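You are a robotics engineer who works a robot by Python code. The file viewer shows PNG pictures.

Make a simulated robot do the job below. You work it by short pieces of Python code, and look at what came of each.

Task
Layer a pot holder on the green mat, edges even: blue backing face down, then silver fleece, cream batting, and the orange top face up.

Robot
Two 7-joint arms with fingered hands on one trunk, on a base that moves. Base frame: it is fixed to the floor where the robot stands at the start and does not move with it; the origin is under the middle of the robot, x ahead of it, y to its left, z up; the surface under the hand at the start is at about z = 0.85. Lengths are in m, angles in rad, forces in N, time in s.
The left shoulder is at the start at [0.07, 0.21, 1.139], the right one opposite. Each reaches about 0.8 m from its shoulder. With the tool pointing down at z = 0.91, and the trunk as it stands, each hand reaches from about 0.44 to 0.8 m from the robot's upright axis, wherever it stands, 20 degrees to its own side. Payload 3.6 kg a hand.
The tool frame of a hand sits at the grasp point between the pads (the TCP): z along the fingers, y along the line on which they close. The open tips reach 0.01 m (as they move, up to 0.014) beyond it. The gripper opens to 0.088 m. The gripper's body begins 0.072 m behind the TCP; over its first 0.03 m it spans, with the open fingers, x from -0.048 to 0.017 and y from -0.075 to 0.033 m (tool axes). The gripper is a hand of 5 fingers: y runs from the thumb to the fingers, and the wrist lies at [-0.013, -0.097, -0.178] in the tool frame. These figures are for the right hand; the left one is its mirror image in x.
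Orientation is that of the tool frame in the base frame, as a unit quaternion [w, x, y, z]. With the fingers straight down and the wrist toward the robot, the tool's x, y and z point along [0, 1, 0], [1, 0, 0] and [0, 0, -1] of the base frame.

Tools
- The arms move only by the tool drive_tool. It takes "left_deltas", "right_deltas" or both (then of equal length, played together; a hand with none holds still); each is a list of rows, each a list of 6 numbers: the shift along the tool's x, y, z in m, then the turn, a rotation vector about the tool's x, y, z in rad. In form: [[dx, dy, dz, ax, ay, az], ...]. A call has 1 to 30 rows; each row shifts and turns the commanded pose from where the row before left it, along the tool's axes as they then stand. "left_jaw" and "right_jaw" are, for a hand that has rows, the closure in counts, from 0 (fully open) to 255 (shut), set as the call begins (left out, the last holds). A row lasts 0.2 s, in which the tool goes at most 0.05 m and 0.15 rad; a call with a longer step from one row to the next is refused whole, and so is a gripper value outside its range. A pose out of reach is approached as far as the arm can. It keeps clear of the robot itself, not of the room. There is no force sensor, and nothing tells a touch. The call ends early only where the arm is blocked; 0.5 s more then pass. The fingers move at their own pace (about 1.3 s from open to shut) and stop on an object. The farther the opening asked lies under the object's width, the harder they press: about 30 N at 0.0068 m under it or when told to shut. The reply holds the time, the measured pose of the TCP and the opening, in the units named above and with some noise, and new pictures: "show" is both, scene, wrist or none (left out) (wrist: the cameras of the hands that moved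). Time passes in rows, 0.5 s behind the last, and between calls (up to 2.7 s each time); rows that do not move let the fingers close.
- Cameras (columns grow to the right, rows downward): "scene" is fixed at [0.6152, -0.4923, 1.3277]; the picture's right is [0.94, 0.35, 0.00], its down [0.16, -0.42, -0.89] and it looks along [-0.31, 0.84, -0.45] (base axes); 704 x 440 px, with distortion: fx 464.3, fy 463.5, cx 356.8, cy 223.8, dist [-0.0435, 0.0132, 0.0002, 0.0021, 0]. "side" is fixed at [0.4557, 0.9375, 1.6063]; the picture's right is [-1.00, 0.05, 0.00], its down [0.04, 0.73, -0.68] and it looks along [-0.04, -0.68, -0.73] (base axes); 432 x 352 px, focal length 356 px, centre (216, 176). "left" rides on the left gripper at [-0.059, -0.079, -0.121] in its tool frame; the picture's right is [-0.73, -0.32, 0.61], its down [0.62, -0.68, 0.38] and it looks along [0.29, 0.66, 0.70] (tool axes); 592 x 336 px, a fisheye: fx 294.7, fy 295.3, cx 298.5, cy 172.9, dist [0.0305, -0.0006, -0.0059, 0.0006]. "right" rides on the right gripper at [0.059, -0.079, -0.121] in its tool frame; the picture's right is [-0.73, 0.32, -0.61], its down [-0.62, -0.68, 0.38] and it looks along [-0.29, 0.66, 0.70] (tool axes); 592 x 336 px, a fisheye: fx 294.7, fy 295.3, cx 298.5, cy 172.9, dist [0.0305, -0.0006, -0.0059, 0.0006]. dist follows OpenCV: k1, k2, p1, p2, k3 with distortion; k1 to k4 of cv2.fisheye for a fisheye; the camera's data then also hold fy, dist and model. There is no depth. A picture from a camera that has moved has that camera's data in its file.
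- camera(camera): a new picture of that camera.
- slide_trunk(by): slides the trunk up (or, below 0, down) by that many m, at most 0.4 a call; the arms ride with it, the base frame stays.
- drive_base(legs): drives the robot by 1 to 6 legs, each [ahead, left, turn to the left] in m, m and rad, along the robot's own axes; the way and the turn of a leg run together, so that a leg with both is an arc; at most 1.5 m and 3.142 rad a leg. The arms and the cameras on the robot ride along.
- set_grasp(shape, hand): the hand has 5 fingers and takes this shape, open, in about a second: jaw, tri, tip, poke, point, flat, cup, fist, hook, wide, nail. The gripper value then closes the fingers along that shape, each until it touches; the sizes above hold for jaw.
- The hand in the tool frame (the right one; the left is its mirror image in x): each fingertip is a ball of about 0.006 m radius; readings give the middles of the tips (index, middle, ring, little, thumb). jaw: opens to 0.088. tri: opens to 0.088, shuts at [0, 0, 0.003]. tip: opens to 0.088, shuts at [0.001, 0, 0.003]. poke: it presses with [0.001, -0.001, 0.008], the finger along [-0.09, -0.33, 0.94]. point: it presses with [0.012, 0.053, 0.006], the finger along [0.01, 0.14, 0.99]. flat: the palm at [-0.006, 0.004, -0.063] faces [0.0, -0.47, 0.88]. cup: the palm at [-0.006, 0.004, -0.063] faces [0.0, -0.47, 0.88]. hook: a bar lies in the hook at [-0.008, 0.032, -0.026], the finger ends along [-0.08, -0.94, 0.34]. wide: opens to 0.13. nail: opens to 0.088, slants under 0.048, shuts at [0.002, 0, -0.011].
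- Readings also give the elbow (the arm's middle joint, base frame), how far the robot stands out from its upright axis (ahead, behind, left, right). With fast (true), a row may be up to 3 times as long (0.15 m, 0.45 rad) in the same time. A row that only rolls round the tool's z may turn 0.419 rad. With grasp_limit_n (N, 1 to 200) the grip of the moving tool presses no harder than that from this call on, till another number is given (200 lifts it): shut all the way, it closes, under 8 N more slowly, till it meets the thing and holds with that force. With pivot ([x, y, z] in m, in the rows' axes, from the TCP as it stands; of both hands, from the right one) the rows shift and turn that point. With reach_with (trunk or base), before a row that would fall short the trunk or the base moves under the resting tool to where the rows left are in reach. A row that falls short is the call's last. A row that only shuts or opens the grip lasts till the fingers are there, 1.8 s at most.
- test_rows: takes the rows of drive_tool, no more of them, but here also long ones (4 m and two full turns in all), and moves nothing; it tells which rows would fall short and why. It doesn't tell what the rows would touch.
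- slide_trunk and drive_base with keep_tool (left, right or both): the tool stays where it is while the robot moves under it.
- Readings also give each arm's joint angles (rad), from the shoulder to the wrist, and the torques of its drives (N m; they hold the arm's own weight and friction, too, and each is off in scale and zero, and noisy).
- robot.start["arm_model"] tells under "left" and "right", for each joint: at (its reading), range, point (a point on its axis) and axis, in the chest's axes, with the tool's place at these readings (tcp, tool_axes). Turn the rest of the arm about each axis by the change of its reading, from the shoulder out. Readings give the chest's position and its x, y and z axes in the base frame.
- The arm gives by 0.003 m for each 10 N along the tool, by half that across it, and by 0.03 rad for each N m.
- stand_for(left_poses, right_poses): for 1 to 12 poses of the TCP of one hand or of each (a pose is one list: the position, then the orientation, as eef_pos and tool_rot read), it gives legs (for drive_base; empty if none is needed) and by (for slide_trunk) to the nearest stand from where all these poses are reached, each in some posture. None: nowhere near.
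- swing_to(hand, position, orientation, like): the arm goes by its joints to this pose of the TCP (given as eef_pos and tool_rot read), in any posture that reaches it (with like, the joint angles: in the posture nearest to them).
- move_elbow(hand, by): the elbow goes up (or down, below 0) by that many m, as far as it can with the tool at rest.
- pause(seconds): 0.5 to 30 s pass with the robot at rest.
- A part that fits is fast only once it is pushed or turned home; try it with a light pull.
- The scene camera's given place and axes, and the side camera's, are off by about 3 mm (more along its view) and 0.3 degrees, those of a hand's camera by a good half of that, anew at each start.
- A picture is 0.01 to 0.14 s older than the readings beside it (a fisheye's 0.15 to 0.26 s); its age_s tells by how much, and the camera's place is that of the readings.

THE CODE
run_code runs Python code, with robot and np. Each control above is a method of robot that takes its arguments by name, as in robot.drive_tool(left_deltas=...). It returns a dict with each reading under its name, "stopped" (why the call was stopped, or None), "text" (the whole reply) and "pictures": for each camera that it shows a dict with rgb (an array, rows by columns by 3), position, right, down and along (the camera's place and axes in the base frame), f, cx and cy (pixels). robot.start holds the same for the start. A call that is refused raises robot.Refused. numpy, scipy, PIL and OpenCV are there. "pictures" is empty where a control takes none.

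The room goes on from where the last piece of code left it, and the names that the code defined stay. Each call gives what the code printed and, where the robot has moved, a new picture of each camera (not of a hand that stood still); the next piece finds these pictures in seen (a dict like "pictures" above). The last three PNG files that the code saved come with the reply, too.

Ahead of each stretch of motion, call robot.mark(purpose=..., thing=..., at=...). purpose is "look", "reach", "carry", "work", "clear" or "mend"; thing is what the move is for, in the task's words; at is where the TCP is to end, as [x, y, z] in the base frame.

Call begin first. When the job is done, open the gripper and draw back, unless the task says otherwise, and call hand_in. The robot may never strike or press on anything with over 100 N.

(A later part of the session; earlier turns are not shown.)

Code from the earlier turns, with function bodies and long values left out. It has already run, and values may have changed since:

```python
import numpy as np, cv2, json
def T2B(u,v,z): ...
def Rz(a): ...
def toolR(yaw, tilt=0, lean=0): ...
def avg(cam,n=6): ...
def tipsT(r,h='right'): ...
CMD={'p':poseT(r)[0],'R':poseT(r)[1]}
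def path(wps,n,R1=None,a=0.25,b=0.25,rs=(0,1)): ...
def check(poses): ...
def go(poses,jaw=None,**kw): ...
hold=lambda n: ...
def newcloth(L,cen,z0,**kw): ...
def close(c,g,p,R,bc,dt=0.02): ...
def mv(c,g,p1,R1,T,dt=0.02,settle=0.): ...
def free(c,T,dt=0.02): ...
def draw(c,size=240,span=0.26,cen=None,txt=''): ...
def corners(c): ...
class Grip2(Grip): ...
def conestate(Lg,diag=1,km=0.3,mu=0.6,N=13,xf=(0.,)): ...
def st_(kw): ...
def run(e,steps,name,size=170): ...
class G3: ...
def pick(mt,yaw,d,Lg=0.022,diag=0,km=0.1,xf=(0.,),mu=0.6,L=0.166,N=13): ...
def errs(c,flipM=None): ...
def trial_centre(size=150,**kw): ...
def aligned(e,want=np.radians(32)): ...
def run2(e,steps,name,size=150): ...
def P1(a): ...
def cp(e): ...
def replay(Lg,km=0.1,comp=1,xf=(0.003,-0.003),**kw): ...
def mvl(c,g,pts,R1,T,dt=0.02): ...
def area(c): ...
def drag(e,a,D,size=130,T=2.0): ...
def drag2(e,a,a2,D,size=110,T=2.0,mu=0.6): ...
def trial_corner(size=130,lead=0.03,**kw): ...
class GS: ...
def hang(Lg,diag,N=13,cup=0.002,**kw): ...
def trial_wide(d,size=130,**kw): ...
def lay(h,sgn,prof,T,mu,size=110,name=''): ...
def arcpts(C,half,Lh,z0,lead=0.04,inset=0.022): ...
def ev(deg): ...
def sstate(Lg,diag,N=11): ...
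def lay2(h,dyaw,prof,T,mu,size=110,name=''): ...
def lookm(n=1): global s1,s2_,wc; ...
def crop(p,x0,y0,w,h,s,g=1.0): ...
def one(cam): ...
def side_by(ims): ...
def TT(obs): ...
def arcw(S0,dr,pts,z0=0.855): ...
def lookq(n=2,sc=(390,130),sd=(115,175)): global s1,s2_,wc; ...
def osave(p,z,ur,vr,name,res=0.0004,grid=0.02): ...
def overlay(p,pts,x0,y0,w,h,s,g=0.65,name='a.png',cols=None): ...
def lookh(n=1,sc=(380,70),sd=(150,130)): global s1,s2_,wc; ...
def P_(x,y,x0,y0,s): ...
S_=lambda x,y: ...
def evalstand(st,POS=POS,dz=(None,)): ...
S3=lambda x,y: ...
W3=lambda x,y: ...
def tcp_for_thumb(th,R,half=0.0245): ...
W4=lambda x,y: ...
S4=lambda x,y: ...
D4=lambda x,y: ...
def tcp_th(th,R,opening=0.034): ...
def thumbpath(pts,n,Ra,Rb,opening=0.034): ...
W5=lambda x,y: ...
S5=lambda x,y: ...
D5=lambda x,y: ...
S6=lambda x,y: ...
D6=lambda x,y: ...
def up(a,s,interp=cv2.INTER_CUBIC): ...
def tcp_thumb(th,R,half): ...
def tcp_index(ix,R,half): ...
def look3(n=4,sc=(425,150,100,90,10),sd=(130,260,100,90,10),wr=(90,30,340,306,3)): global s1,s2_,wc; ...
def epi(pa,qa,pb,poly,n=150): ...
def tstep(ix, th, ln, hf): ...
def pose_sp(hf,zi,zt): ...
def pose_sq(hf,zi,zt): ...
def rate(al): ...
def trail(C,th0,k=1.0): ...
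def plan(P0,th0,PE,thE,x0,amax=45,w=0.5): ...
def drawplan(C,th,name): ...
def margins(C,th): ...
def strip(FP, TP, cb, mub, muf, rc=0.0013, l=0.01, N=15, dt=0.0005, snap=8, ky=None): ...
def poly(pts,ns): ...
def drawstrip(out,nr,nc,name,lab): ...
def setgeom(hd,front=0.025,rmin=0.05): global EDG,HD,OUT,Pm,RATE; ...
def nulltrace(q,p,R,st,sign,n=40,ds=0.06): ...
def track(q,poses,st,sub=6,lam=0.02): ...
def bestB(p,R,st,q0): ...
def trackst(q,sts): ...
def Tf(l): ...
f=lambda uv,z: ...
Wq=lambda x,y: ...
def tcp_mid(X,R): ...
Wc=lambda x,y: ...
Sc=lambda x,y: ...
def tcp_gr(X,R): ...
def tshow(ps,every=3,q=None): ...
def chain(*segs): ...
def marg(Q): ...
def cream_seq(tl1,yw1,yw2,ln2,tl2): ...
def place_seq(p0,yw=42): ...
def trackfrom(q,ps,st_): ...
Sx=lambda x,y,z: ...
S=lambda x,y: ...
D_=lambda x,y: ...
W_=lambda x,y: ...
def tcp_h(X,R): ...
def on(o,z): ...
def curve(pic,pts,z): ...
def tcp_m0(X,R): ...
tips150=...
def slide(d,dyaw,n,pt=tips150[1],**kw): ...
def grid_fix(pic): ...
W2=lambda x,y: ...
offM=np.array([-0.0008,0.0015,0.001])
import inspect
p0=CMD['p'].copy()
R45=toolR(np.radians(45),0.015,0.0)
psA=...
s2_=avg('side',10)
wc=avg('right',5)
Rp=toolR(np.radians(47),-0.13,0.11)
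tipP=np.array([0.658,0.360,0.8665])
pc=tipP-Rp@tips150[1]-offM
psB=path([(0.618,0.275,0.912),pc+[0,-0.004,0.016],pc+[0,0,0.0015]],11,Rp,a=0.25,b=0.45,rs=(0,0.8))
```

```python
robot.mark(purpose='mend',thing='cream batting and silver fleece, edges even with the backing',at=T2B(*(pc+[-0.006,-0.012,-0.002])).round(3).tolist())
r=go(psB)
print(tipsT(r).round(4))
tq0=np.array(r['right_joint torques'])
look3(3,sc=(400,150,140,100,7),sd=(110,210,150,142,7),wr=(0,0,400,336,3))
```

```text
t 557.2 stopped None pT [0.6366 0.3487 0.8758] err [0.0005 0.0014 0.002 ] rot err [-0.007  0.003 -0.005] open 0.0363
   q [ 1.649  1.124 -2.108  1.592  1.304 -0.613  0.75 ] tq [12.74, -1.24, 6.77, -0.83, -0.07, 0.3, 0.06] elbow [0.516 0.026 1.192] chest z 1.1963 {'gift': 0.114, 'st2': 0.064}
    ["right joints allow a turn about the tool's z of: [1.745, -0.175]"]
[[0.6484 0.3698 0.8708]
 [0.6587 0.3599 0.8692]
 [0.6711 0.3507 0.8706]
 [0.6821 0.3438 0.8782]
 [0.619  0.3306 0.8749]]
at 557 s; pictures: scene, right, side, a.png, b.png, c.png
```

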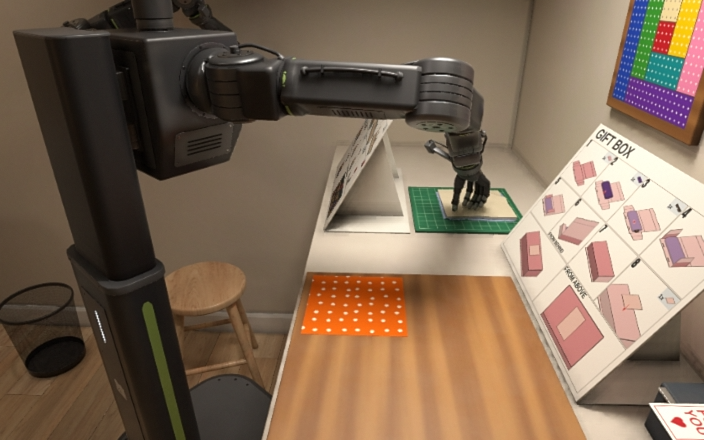

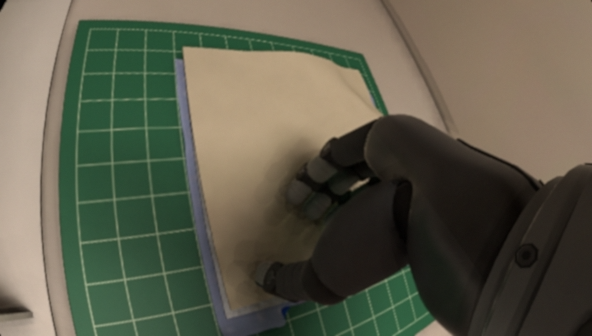

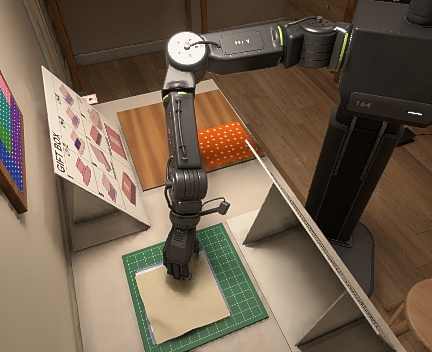

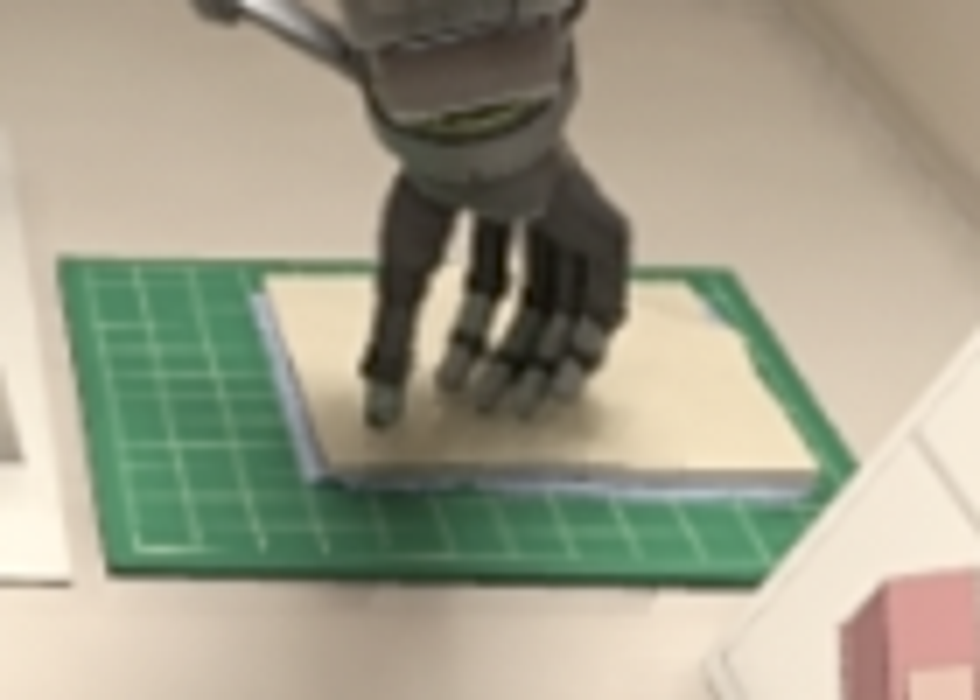

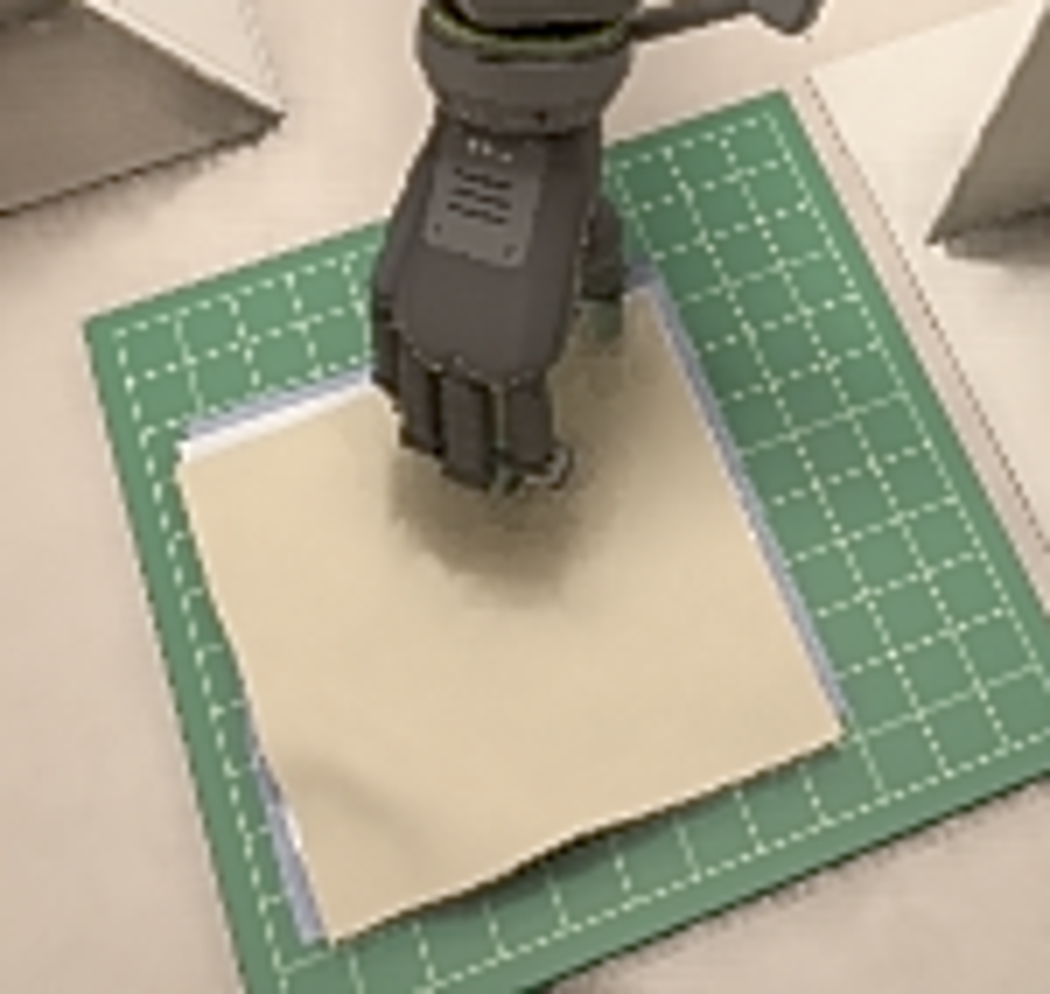

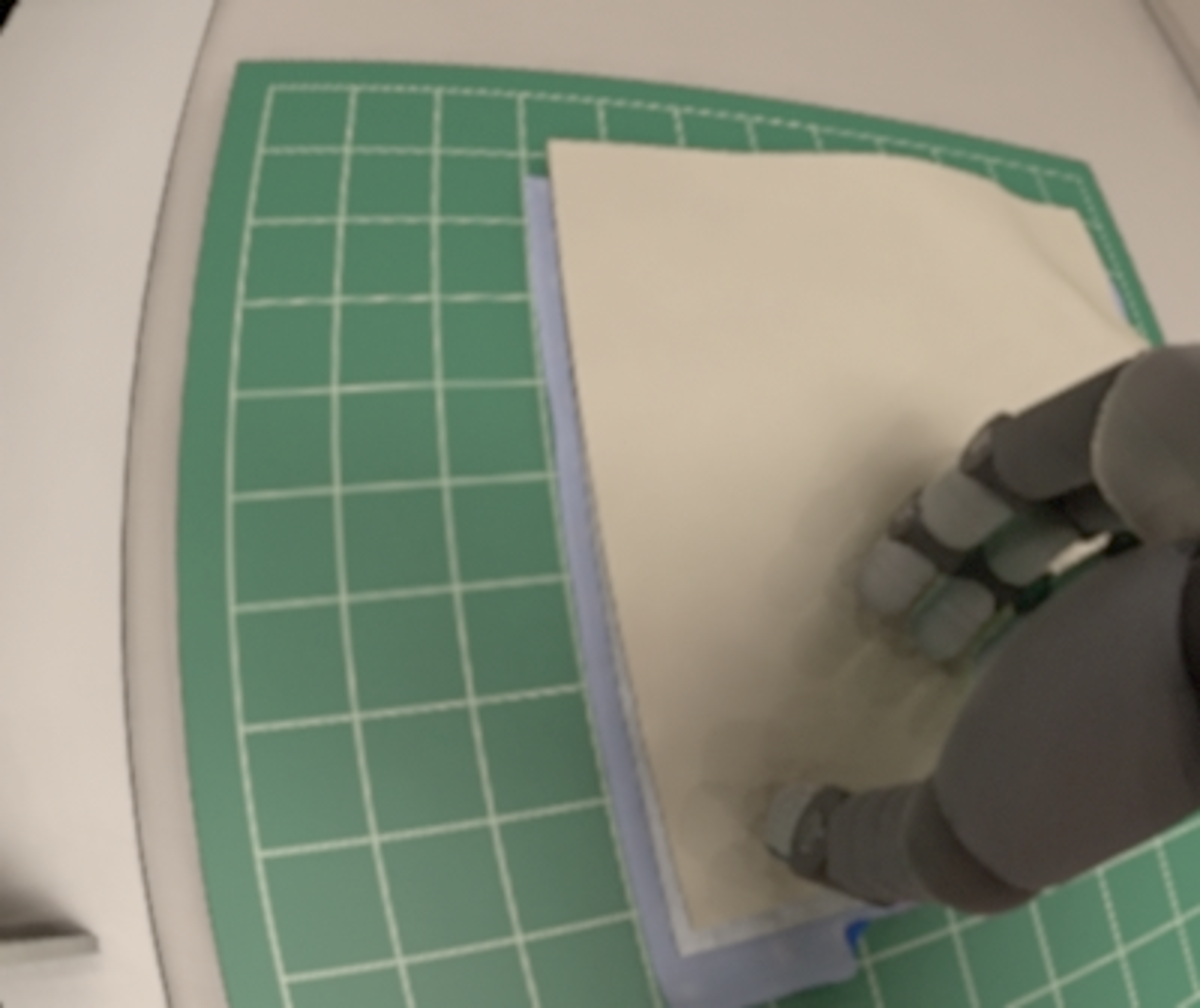

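```python
p1=CMD['p']+[0,0,-0.0043]
psC=chain(([p1],3,None,dict(a=0.3,b=0.5)),([p1+[-0.004,-0.0075,0]],5,None,dict(a=0.3,b=0.3)))
r=go(psC)
print(tipsT(r).round(4), np.array(r['right_joint torques'])-tq0)
look3(4,sc=(400,150,140,100,7),sd=(110,210,150,142,7),wr=(0,0,400,336,3))
```

```text
t 559.5 stopped None pT [0.6321 0.3438 0.8729] err [-0.0001  0.004   0.0034] rot err [-0.014  0.    -0.005] open 0.0365
   q [ 1.641  1.147 -2.107  1.618  1.267 -0.604  0.771] tq [9.19, -0.09, 3.77, -0.45, 0.18, -0.29, 0.04] elbow [0.517 0.019 1.191] chest z 1.1963 {'gift': 0.11, 'st2': 0.061}
    ["right joints allow a turn about the tool's z of: [1.745, -0.175]"]
[[0.6439 0.3649 0.8681]
 [0.6542 0.3564 0.8658]
 [0.6666 0.3457 0.8679]
 [0.6776 0.3389 0.8755]
 [0.6144 0.3257 0.8719]] [-3.55  1.15 -3.    0.38  0.25 -0.59 -0.02]
at 560 s; pictures: scene, right, side, a.png, b.png, c.png
```

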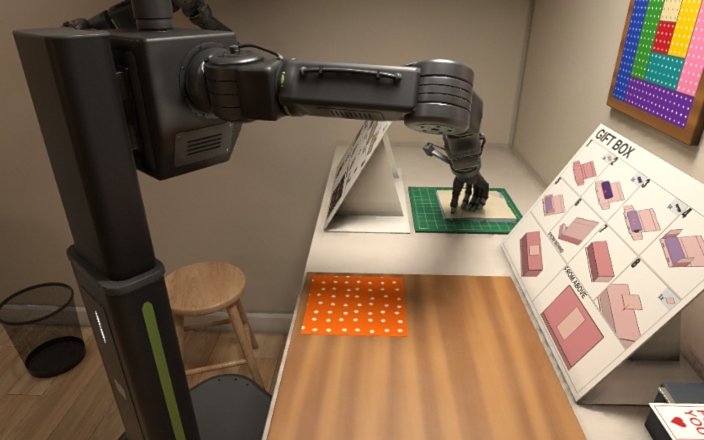

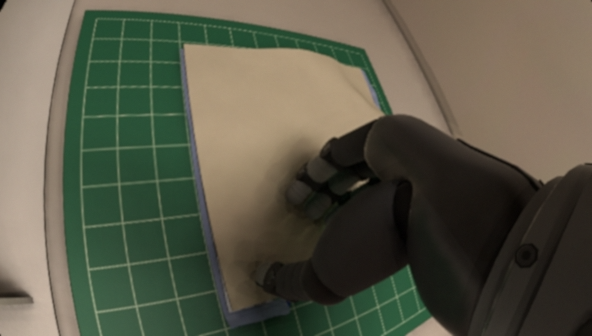

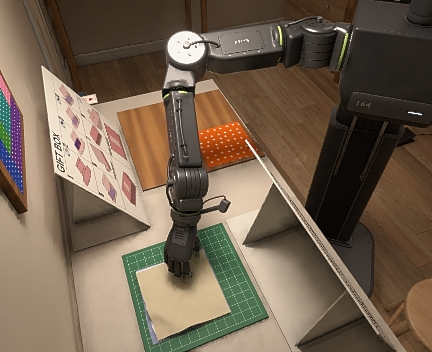

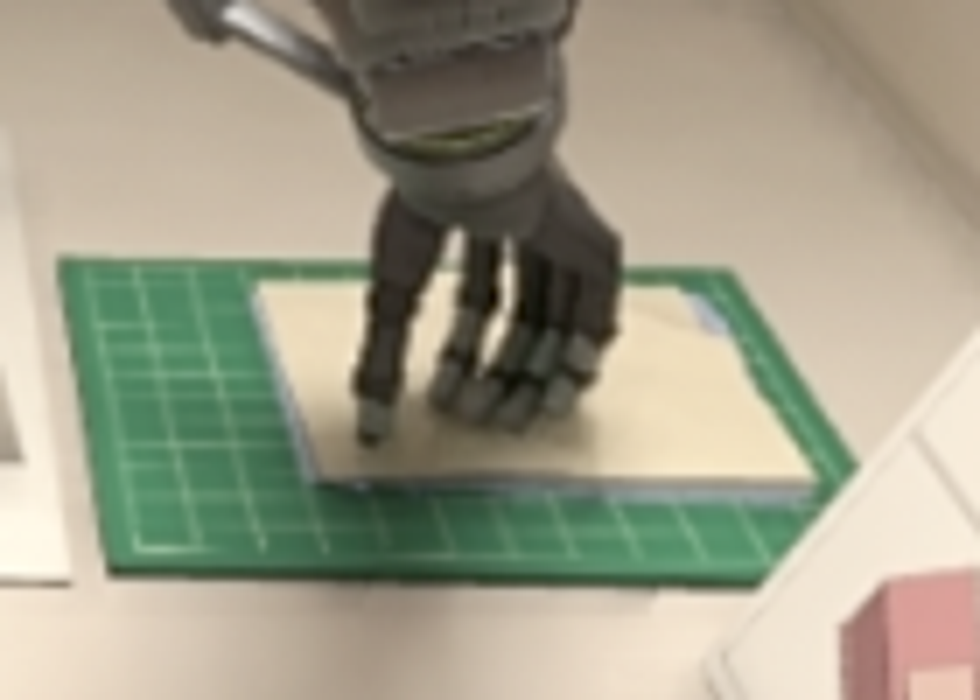

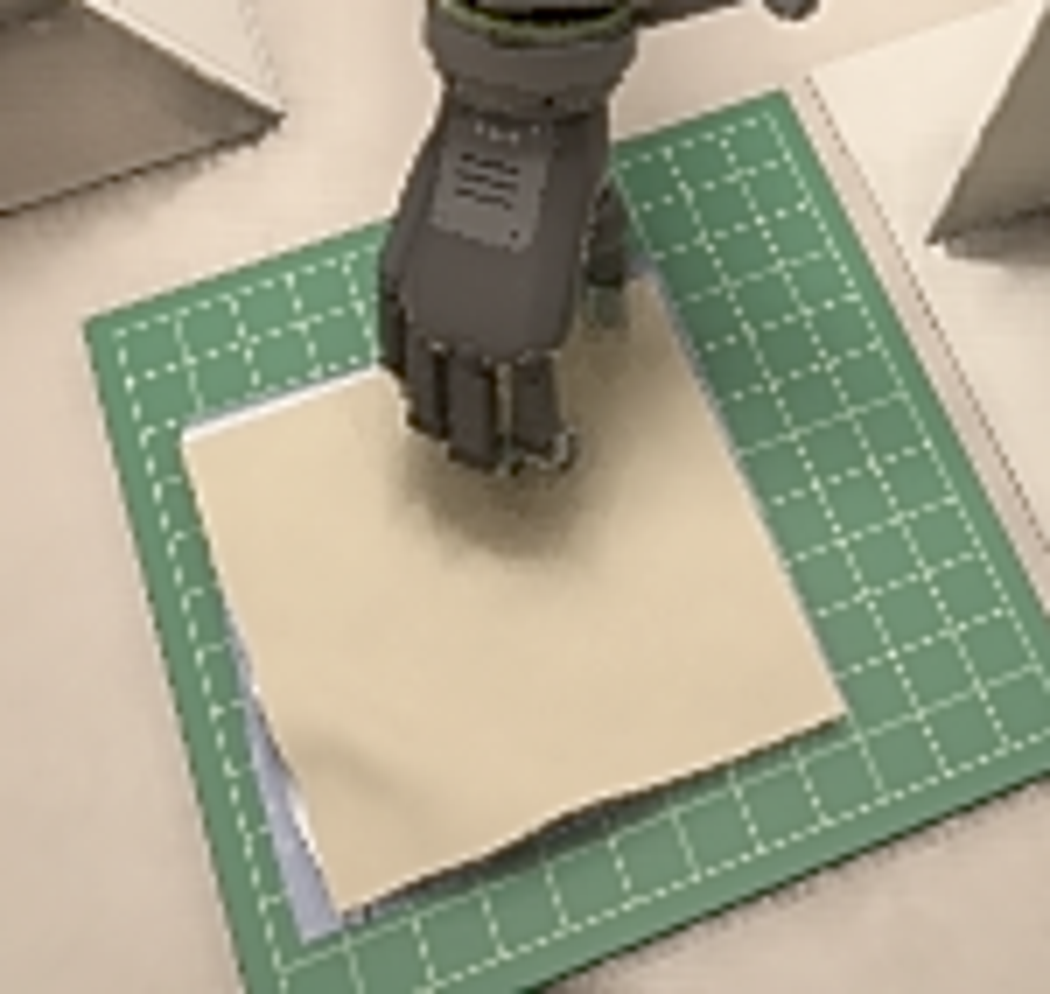

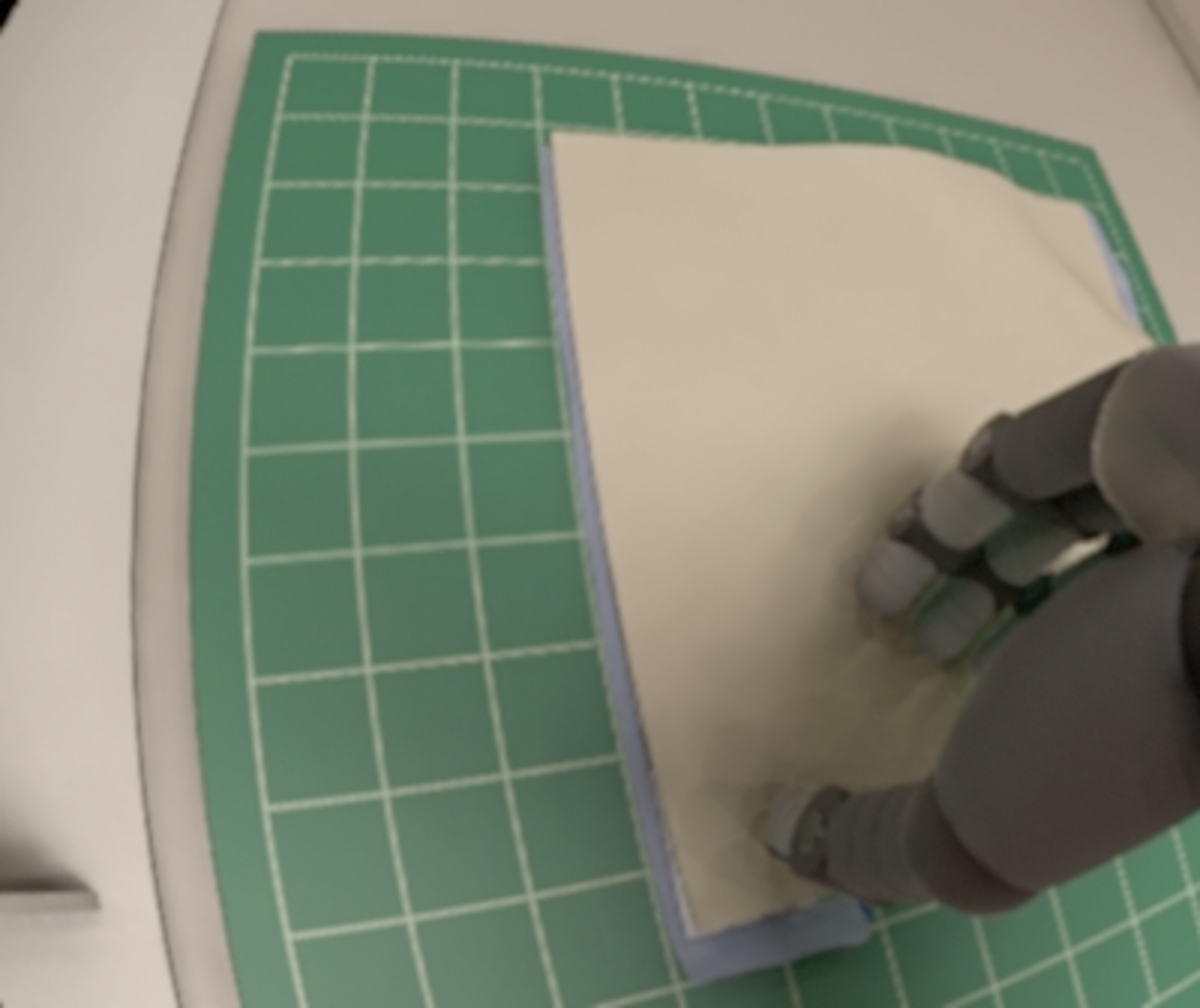

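```python
s2_=avg('side',10); wc=avg('right',5)
osave(s2_,0.859,(0.56,0.79),(0.27,0.51),'a.png',res=0.00025,grid=0.02)
osave(wc,0.858,(0.56,0.79),(0.27,0.51),'b.png',res=0.00025,grid=0.02)
for n_,px,z in [('cream A',(850,714),0.861),('cream C',(182,441),0.861),('cream B',(340,916),0.861),('silver C',(183,428),0.858)]:
    print(n_,on(D_(*px),z))
```

```text
cream A [0.5916 0.4753 0.861 ]
cream C [0.7578 0.3122 0.861 ]
cream B [0.7498 0.4745 0.861 ]
silver C [0.7566 0.306  0.858 ]
at 560 s; pictures: a.png, b.png
```

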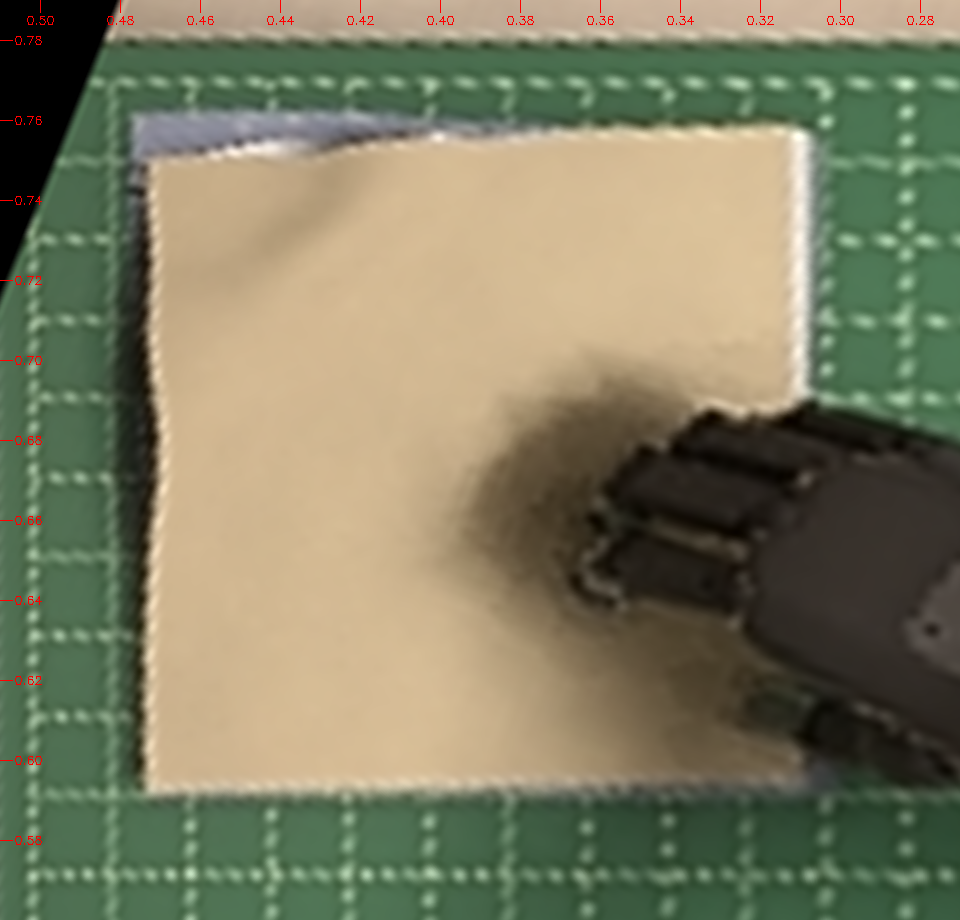

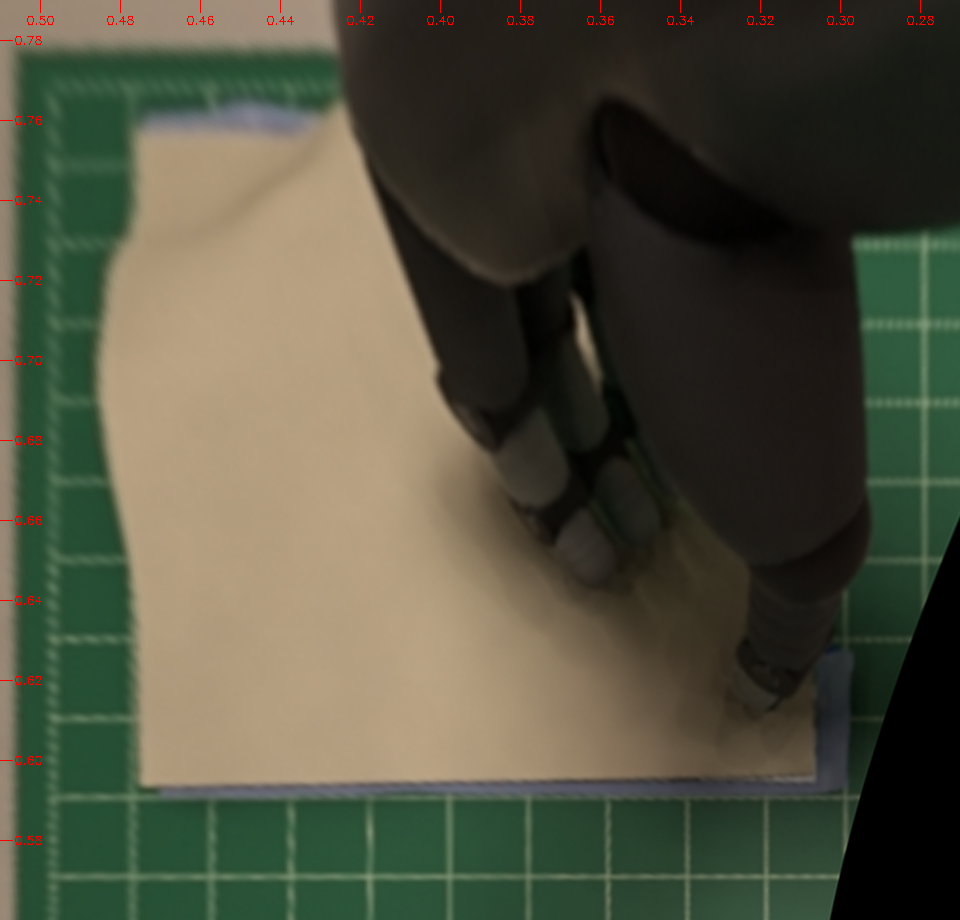

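```python
for n_,px,z in [('base corner',(806,78),0.851),('support tip',(930,243),0.852),('gift tip',(283,120),0.851)]:
    print(n_,on(D_(*px),z))
p0=CMD['p'].copy()
psA=chain(([p0+[0,0,0.014]],4,None,dict(a=0.5,b=0.0)),
          ([(0.617,0.27,0.908),(0.54,0.12,0.912),(0.468,0.040,0.898),(0.456,0.027,0.886)],20,R45,dict(a=0.15,b=0.35,rs=(0,0.6))))
Q=tshow(psA,3)
print(check(psA)['text'][:200])
```

```text
base corner [0.5104 0.2482 0.851 ]
support tip [0.4977 0.33   0.852 ]
gift tip [0.6947 0.1945 0.851 ]
[0.632 0.34  0.879] [ 1.66  1.16 -2.1   1.63  1.28 -0.63  0.76] m0.46 g0.113 s0.062
[0.63  0.325 0.89 ] [ 1.7   1.22 -2.1   1.7   1.25 -0.66  0.76] m0.46 g0.109 s0.064
[0.613 0.259 0.909] [ 1.76  1.49 -2.1   1.94  1.1  -0.73  0.76] m0.46 g0.083 s0.054
[0.583 0.19  0.911] [ 1.76  1.79 -2.09  2.16  0.96 -0.76  0.7 ] m0.35 g0.097 s0.062
[0.544 0.126 0.912] [ 1.69  2.09 -2.06  2.34  0.9  -0.73  0.58] m0.18 g0.133 s0.111
[0.497 0.07  0.907] [ 1.55  2.36 -2.04  2.44  0.94 -0.61  0.39] m0.07 g0.173 s0.167
[0.465 0.036 0.896] [ 1.45  2.5  -2.09  2.47  0.96 -0.47  0.27] m0.04 g0.199 s0.198
[0.456 0.027 0.886] [ 1.43  2.53 -2.14  2.46  0.94 -0.42  0.24] m0.04 g0.205 s0.207
[0.456 0.027 0.886] [ 1.43  2.53 -2.14  2.46  0.94 -0.42  0.24] m0.04 g0.205 s0.207
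max step 0.0251 0.02
every row is in reach
right fingertips at the last pose, as now bent (base frame): [[0.43, 0.197, 0.883], [0.442, 0.191, 0.883], [0.456, 0.185, 0.886], [0.468, 0.181, 0.896], [0.412, 0.151, 0.882]]
every row is in reach
right fingertips at the last pose, as now bent (base frame): [[0.43, 0.197, 0.883], [0.442, 0.191, 0.883], [0.456, 0.185, 0.886], [0.468, 0.181, 0.896], [0.412, 0.151, 0.882]]
at 560 s; pictures: scene, side
```

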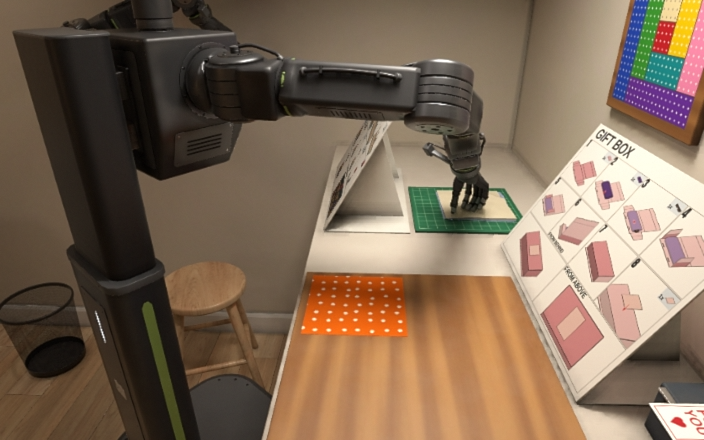

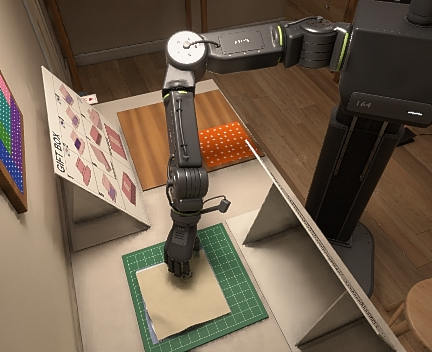

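```python
robot.mark(purpose='reach',thing='orange top',at=T2B(0.454,0.026,0.869).round(3).tolist())
r=go(psA)
print(tipsT(r).round(4))
s1=avg('scene',5); s2_=avg('side',10); wc=avg('right',4)
osave(s2_,0.859,(0.56,0.79),(0.27,0.51),'a.png',res=0.00025,grid=0.02)
crop(wc,0,0,592,336,2,0.6).save('c.png')
crop(s1,280,200,180,150,6,0.75).save('b.png')
```

```text
t 565.1 stopped None pT [0.4564 0.0265 0.8848] err [ 0.0004 -0.0005 -0.0012] rot err [-0.002 -0.002 -0.005] open 0.0361
   q [ 1.346  2.461 -2.14   2.447  0.789 -0.356  0.422] tq [-5.76, 2.2, 4.02, 1.01, -0.09, 0.36, 0.04] elbow [ 0.235 -0.235  1.232] chest z 1.1971 {'gift': 0.203, 'st2': 0.209}
    ["right joints allow a turn about the tool's z of: [0.175, -4.189]"]
[[0.4694 0.0473 0.8825]
 [0.4797 0.0375 0.8819]
 [0.4913 0.0275 0.8859]
 [0.5006 0.0202 0.8951]
 [0.4387 0.0089 0.8804]]
at 565 s; pictures: scene, right, side, a.png, c.png, b.png
```

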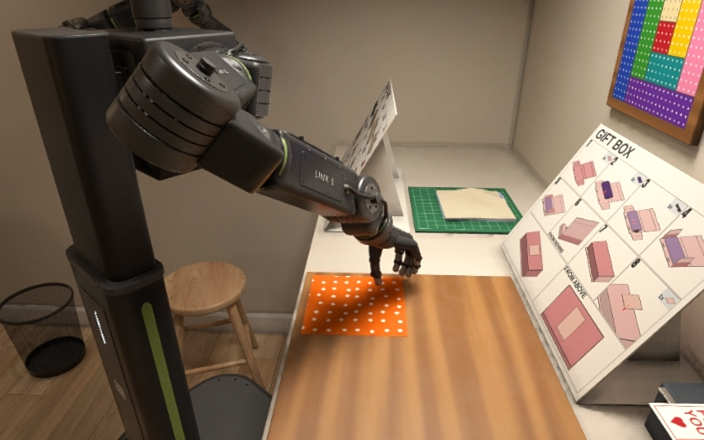

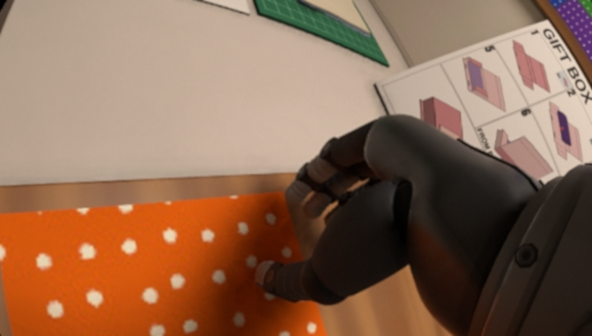

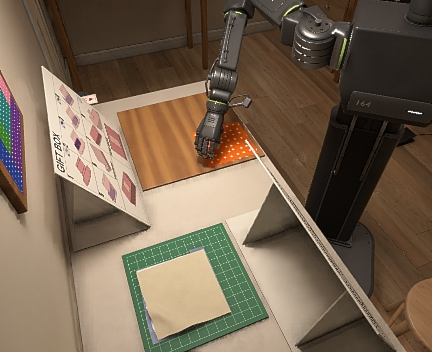

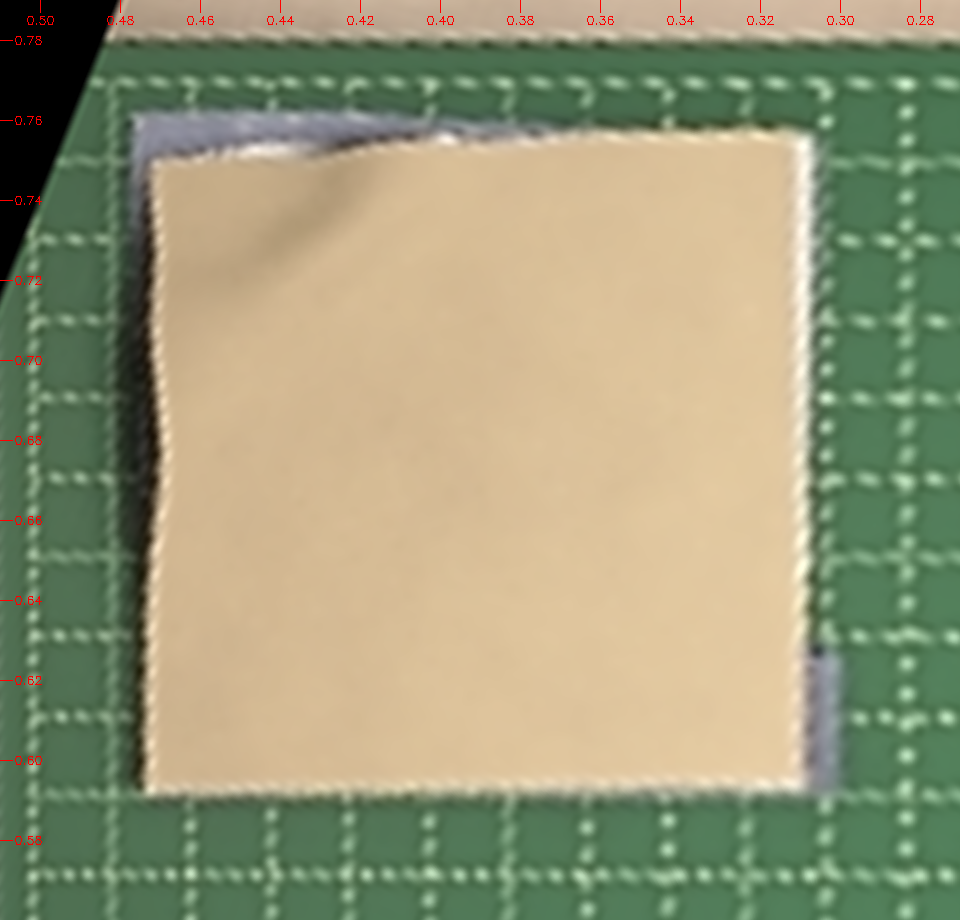

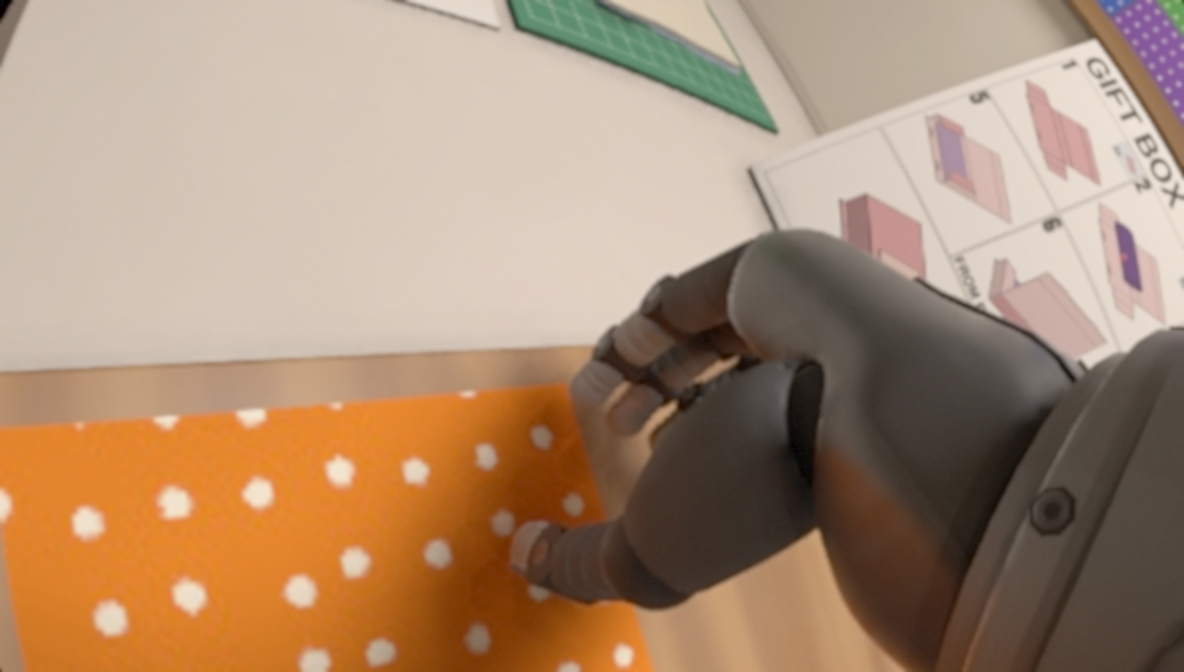

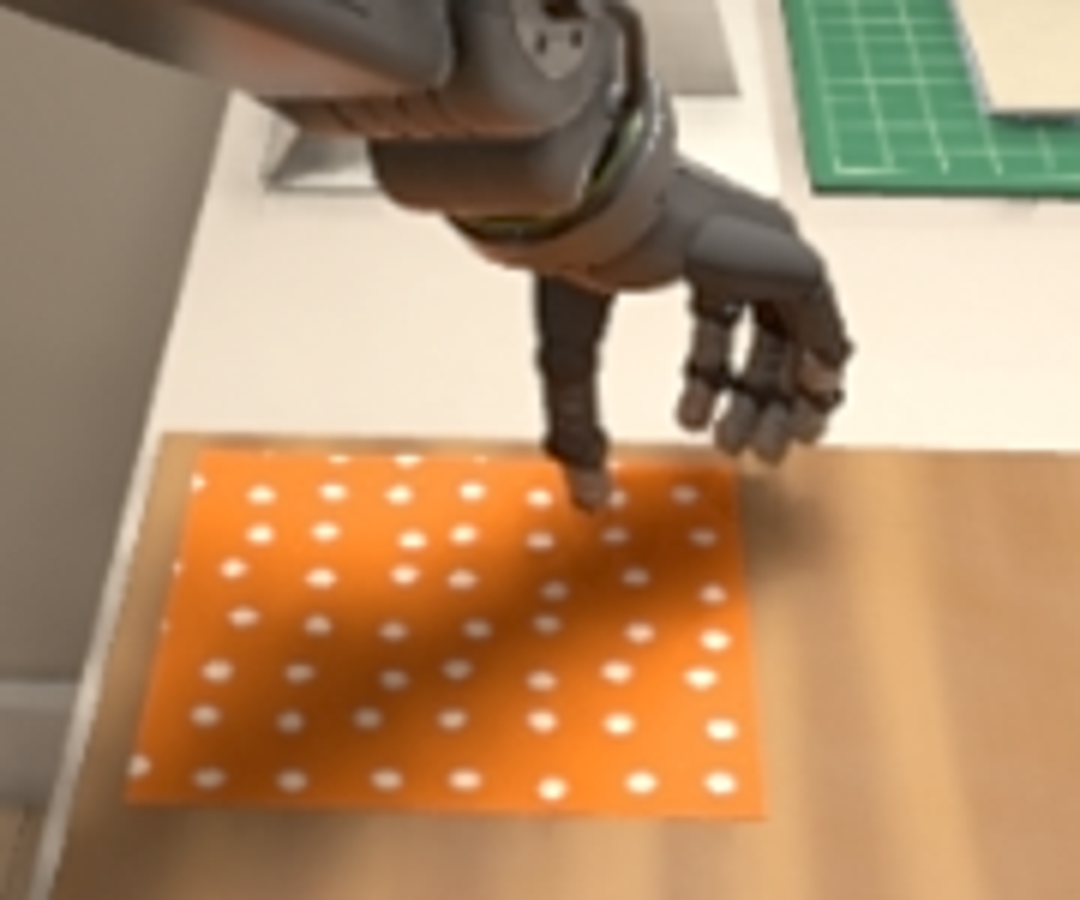

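```python
print(on((wc,(568/2,384/2)),0.859), on((wc,(650/2,668/2)),0.859), on((wc,(2/2,428/2)),0.859))
for px in [(197,452),(737,463),(767,817),(127,802)]:
    print(on((s1,(280+px[0]/6-0.5,200+px[1]/6-0.5)),0.859))
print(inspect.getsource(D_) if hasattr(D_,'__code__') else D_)
```

```text
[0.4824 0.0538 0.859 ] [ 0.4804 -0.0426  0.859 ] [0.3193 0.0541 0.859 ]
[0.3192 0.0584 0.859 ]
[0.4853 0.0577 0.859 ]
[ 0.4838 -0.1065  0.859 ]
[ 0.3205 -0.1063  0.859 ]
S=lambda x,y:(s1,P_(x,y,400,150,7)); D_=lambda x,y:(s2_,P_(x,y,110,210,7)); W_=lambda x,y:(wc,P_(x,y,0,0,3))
at 565 s; pictures: none, as the robot has not moved
```

```python
tq0=np.array(r['right_joint torques'])
r=go(path([(0.453,0.0255,0.876),(0.4528,0.0253,0.8685)],5,toolR(np.radians(45),0.005,0.0),a=0.2,b=0.6))
print(tipsT(r).round(4), np.array(r['right_joint torques'])-tq0)
wc=avg('right',3); crop(wc,120,100,300,236,4,0.6).save('c.png')
```

```text
t 566.4 stopped None pT [0.4536 0.0254 0.8687] err [0.0008 0.0001 0.0002] rot err [-0.006  0.005 -0.003] open 0.036
   q [ 1.375  2.436 -2.206  2.417  0.705 -0.342  0.476] tq [-4.79, 1.04, 3.83, 0.92, 0.0, 0.21, 0.13] elbow [ 0.243 -0.232  1.221] chest z 1.1966 {'gift': 0.201, 'st2': 0.211}
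    ["right joints allow a turn about the tool's z of: [0.175, -4.363]"]
[[0.4666 0.0462 0.8663]
 [0.4769 0.0364 0.8656]
 [0.4885 0.0264 0.8695]
 [0.4979 0.019  0.8786]
 [0.4358 0.0079 0.8644]] [ 0.97 -1.16 -0.19 -0.09  0.09 -0.15  0.09]
at 566 s; pictures: scene, right, side, c.png
```

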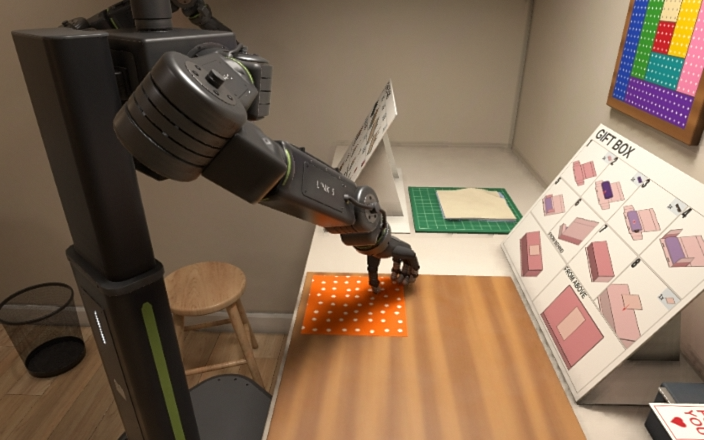

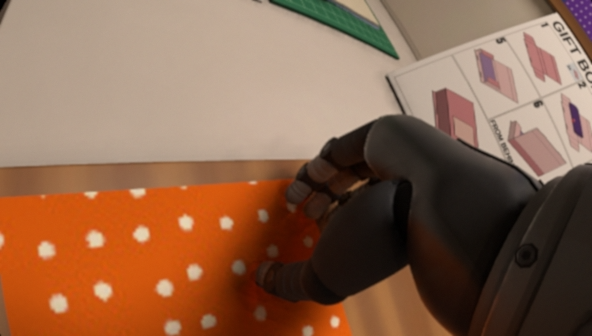

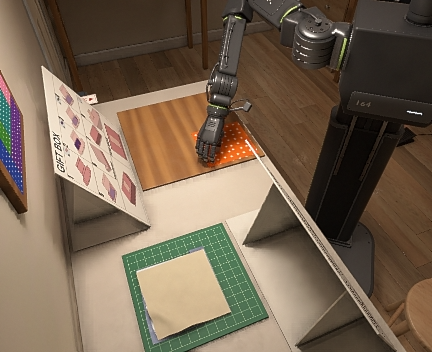

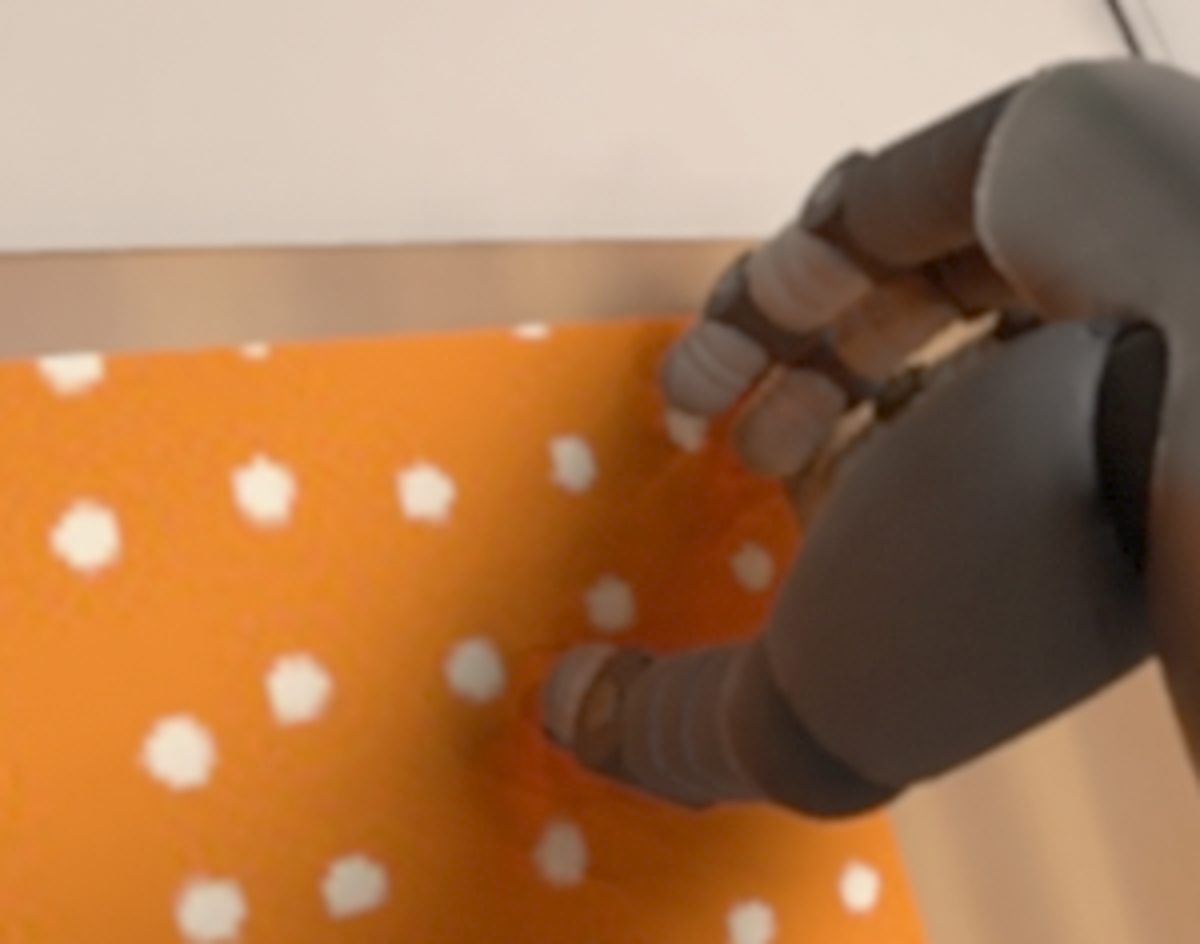

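```python
tq1=np.array(r['right_joint torques'])
r=go(path([CMD['p']+[0,0,-0.0015]],2,toolR(np.radians(45),-0.005,0.0)))
print(tipsT(r).round(4), np.array(r['right_joint torques'])-tq1)
```

```text
t 567.6 stopped None pT [0.454  0.0254 0.8683] err [0.0012 0.0001 0.0013] rot err [-0.001  0.001 -0.005] open 0.0366
   q [ 1.37   2.426 -2.199  2.417  0.71  -0.356  0.48 ] tq [-5.88, 0.98, 3.42, 0.65, -0.05, 0.02, 0.08] elbow [ 0.248 -0.232  1.223] chest z 1.1966 {'gift': 0.201, 'st2': 0.21}
    ["right joints allow a turn about the tool's z of: [0.349, -4.363]"]
[[0.467  0.0462 0.8655]
 [0.4773 0.0364 0.8649]
 [0.4889 0.0264 0.8688]
 [0.4984 0.0192 0.8779]
 [0.4363 0.0077 0.8644]] [-1.09 -0.06 -0.41 -0.27 -0.05 -0.19 -0.05]
at 568 s; pictures: scene, side
```

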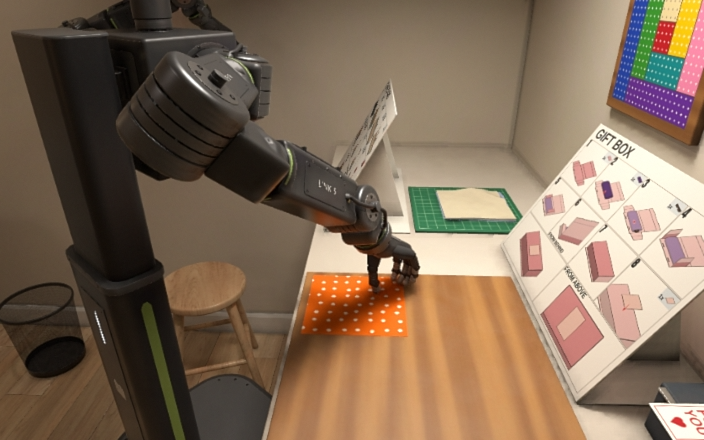

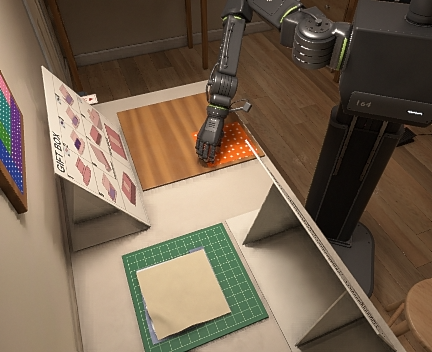

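```python
r=go(hold(5),jaw=255,grasp_limit_n=8)
print(tipsT(r).round(4), np.array(r['right_joint torques'])-tq1)
s1=avg('scene',3); wc=avg('right',3); crop(wc,120,100,300,236,4,0.6).save('c.png'); crop(s1,280,200,180,150,6,0.75).save('b.png')
```

```text
t 569.3 stopped None pT [0.4526 0.025  0.8694] err [-0.0002 -0.0003  0.0024] rot err [-0.     0.003 -0.005] open 0.0002
   q [ 1.363  2.426 -2.194  2.419  0.716 -0.354  0.48 ] tq [-6.04, 0.97, 2.48, 0.23, -0.08, -0.13, 0.04] elbow [ 0.244 -0.235  1.224] chest z 1.1965 {'gift': 0.202, 'st2': 0.21}
    ["right joints allow a turn about the tool's z of: [0.349, -4.363]"]
[[0.4499 0.0309 0.8657]
 [0.4594 0.0188 0.8653]
 [0.4698 0.0098 0.8692]
 [0.4811 0.0014 0.8796]
 [0.4475 0.0194 0.8647]] [-1.25 -0.07 -1.35 -0.69 -0.08 -0.34 -0.09]
at 570 s; pictures: scene, right, side, c.png, b.png
```

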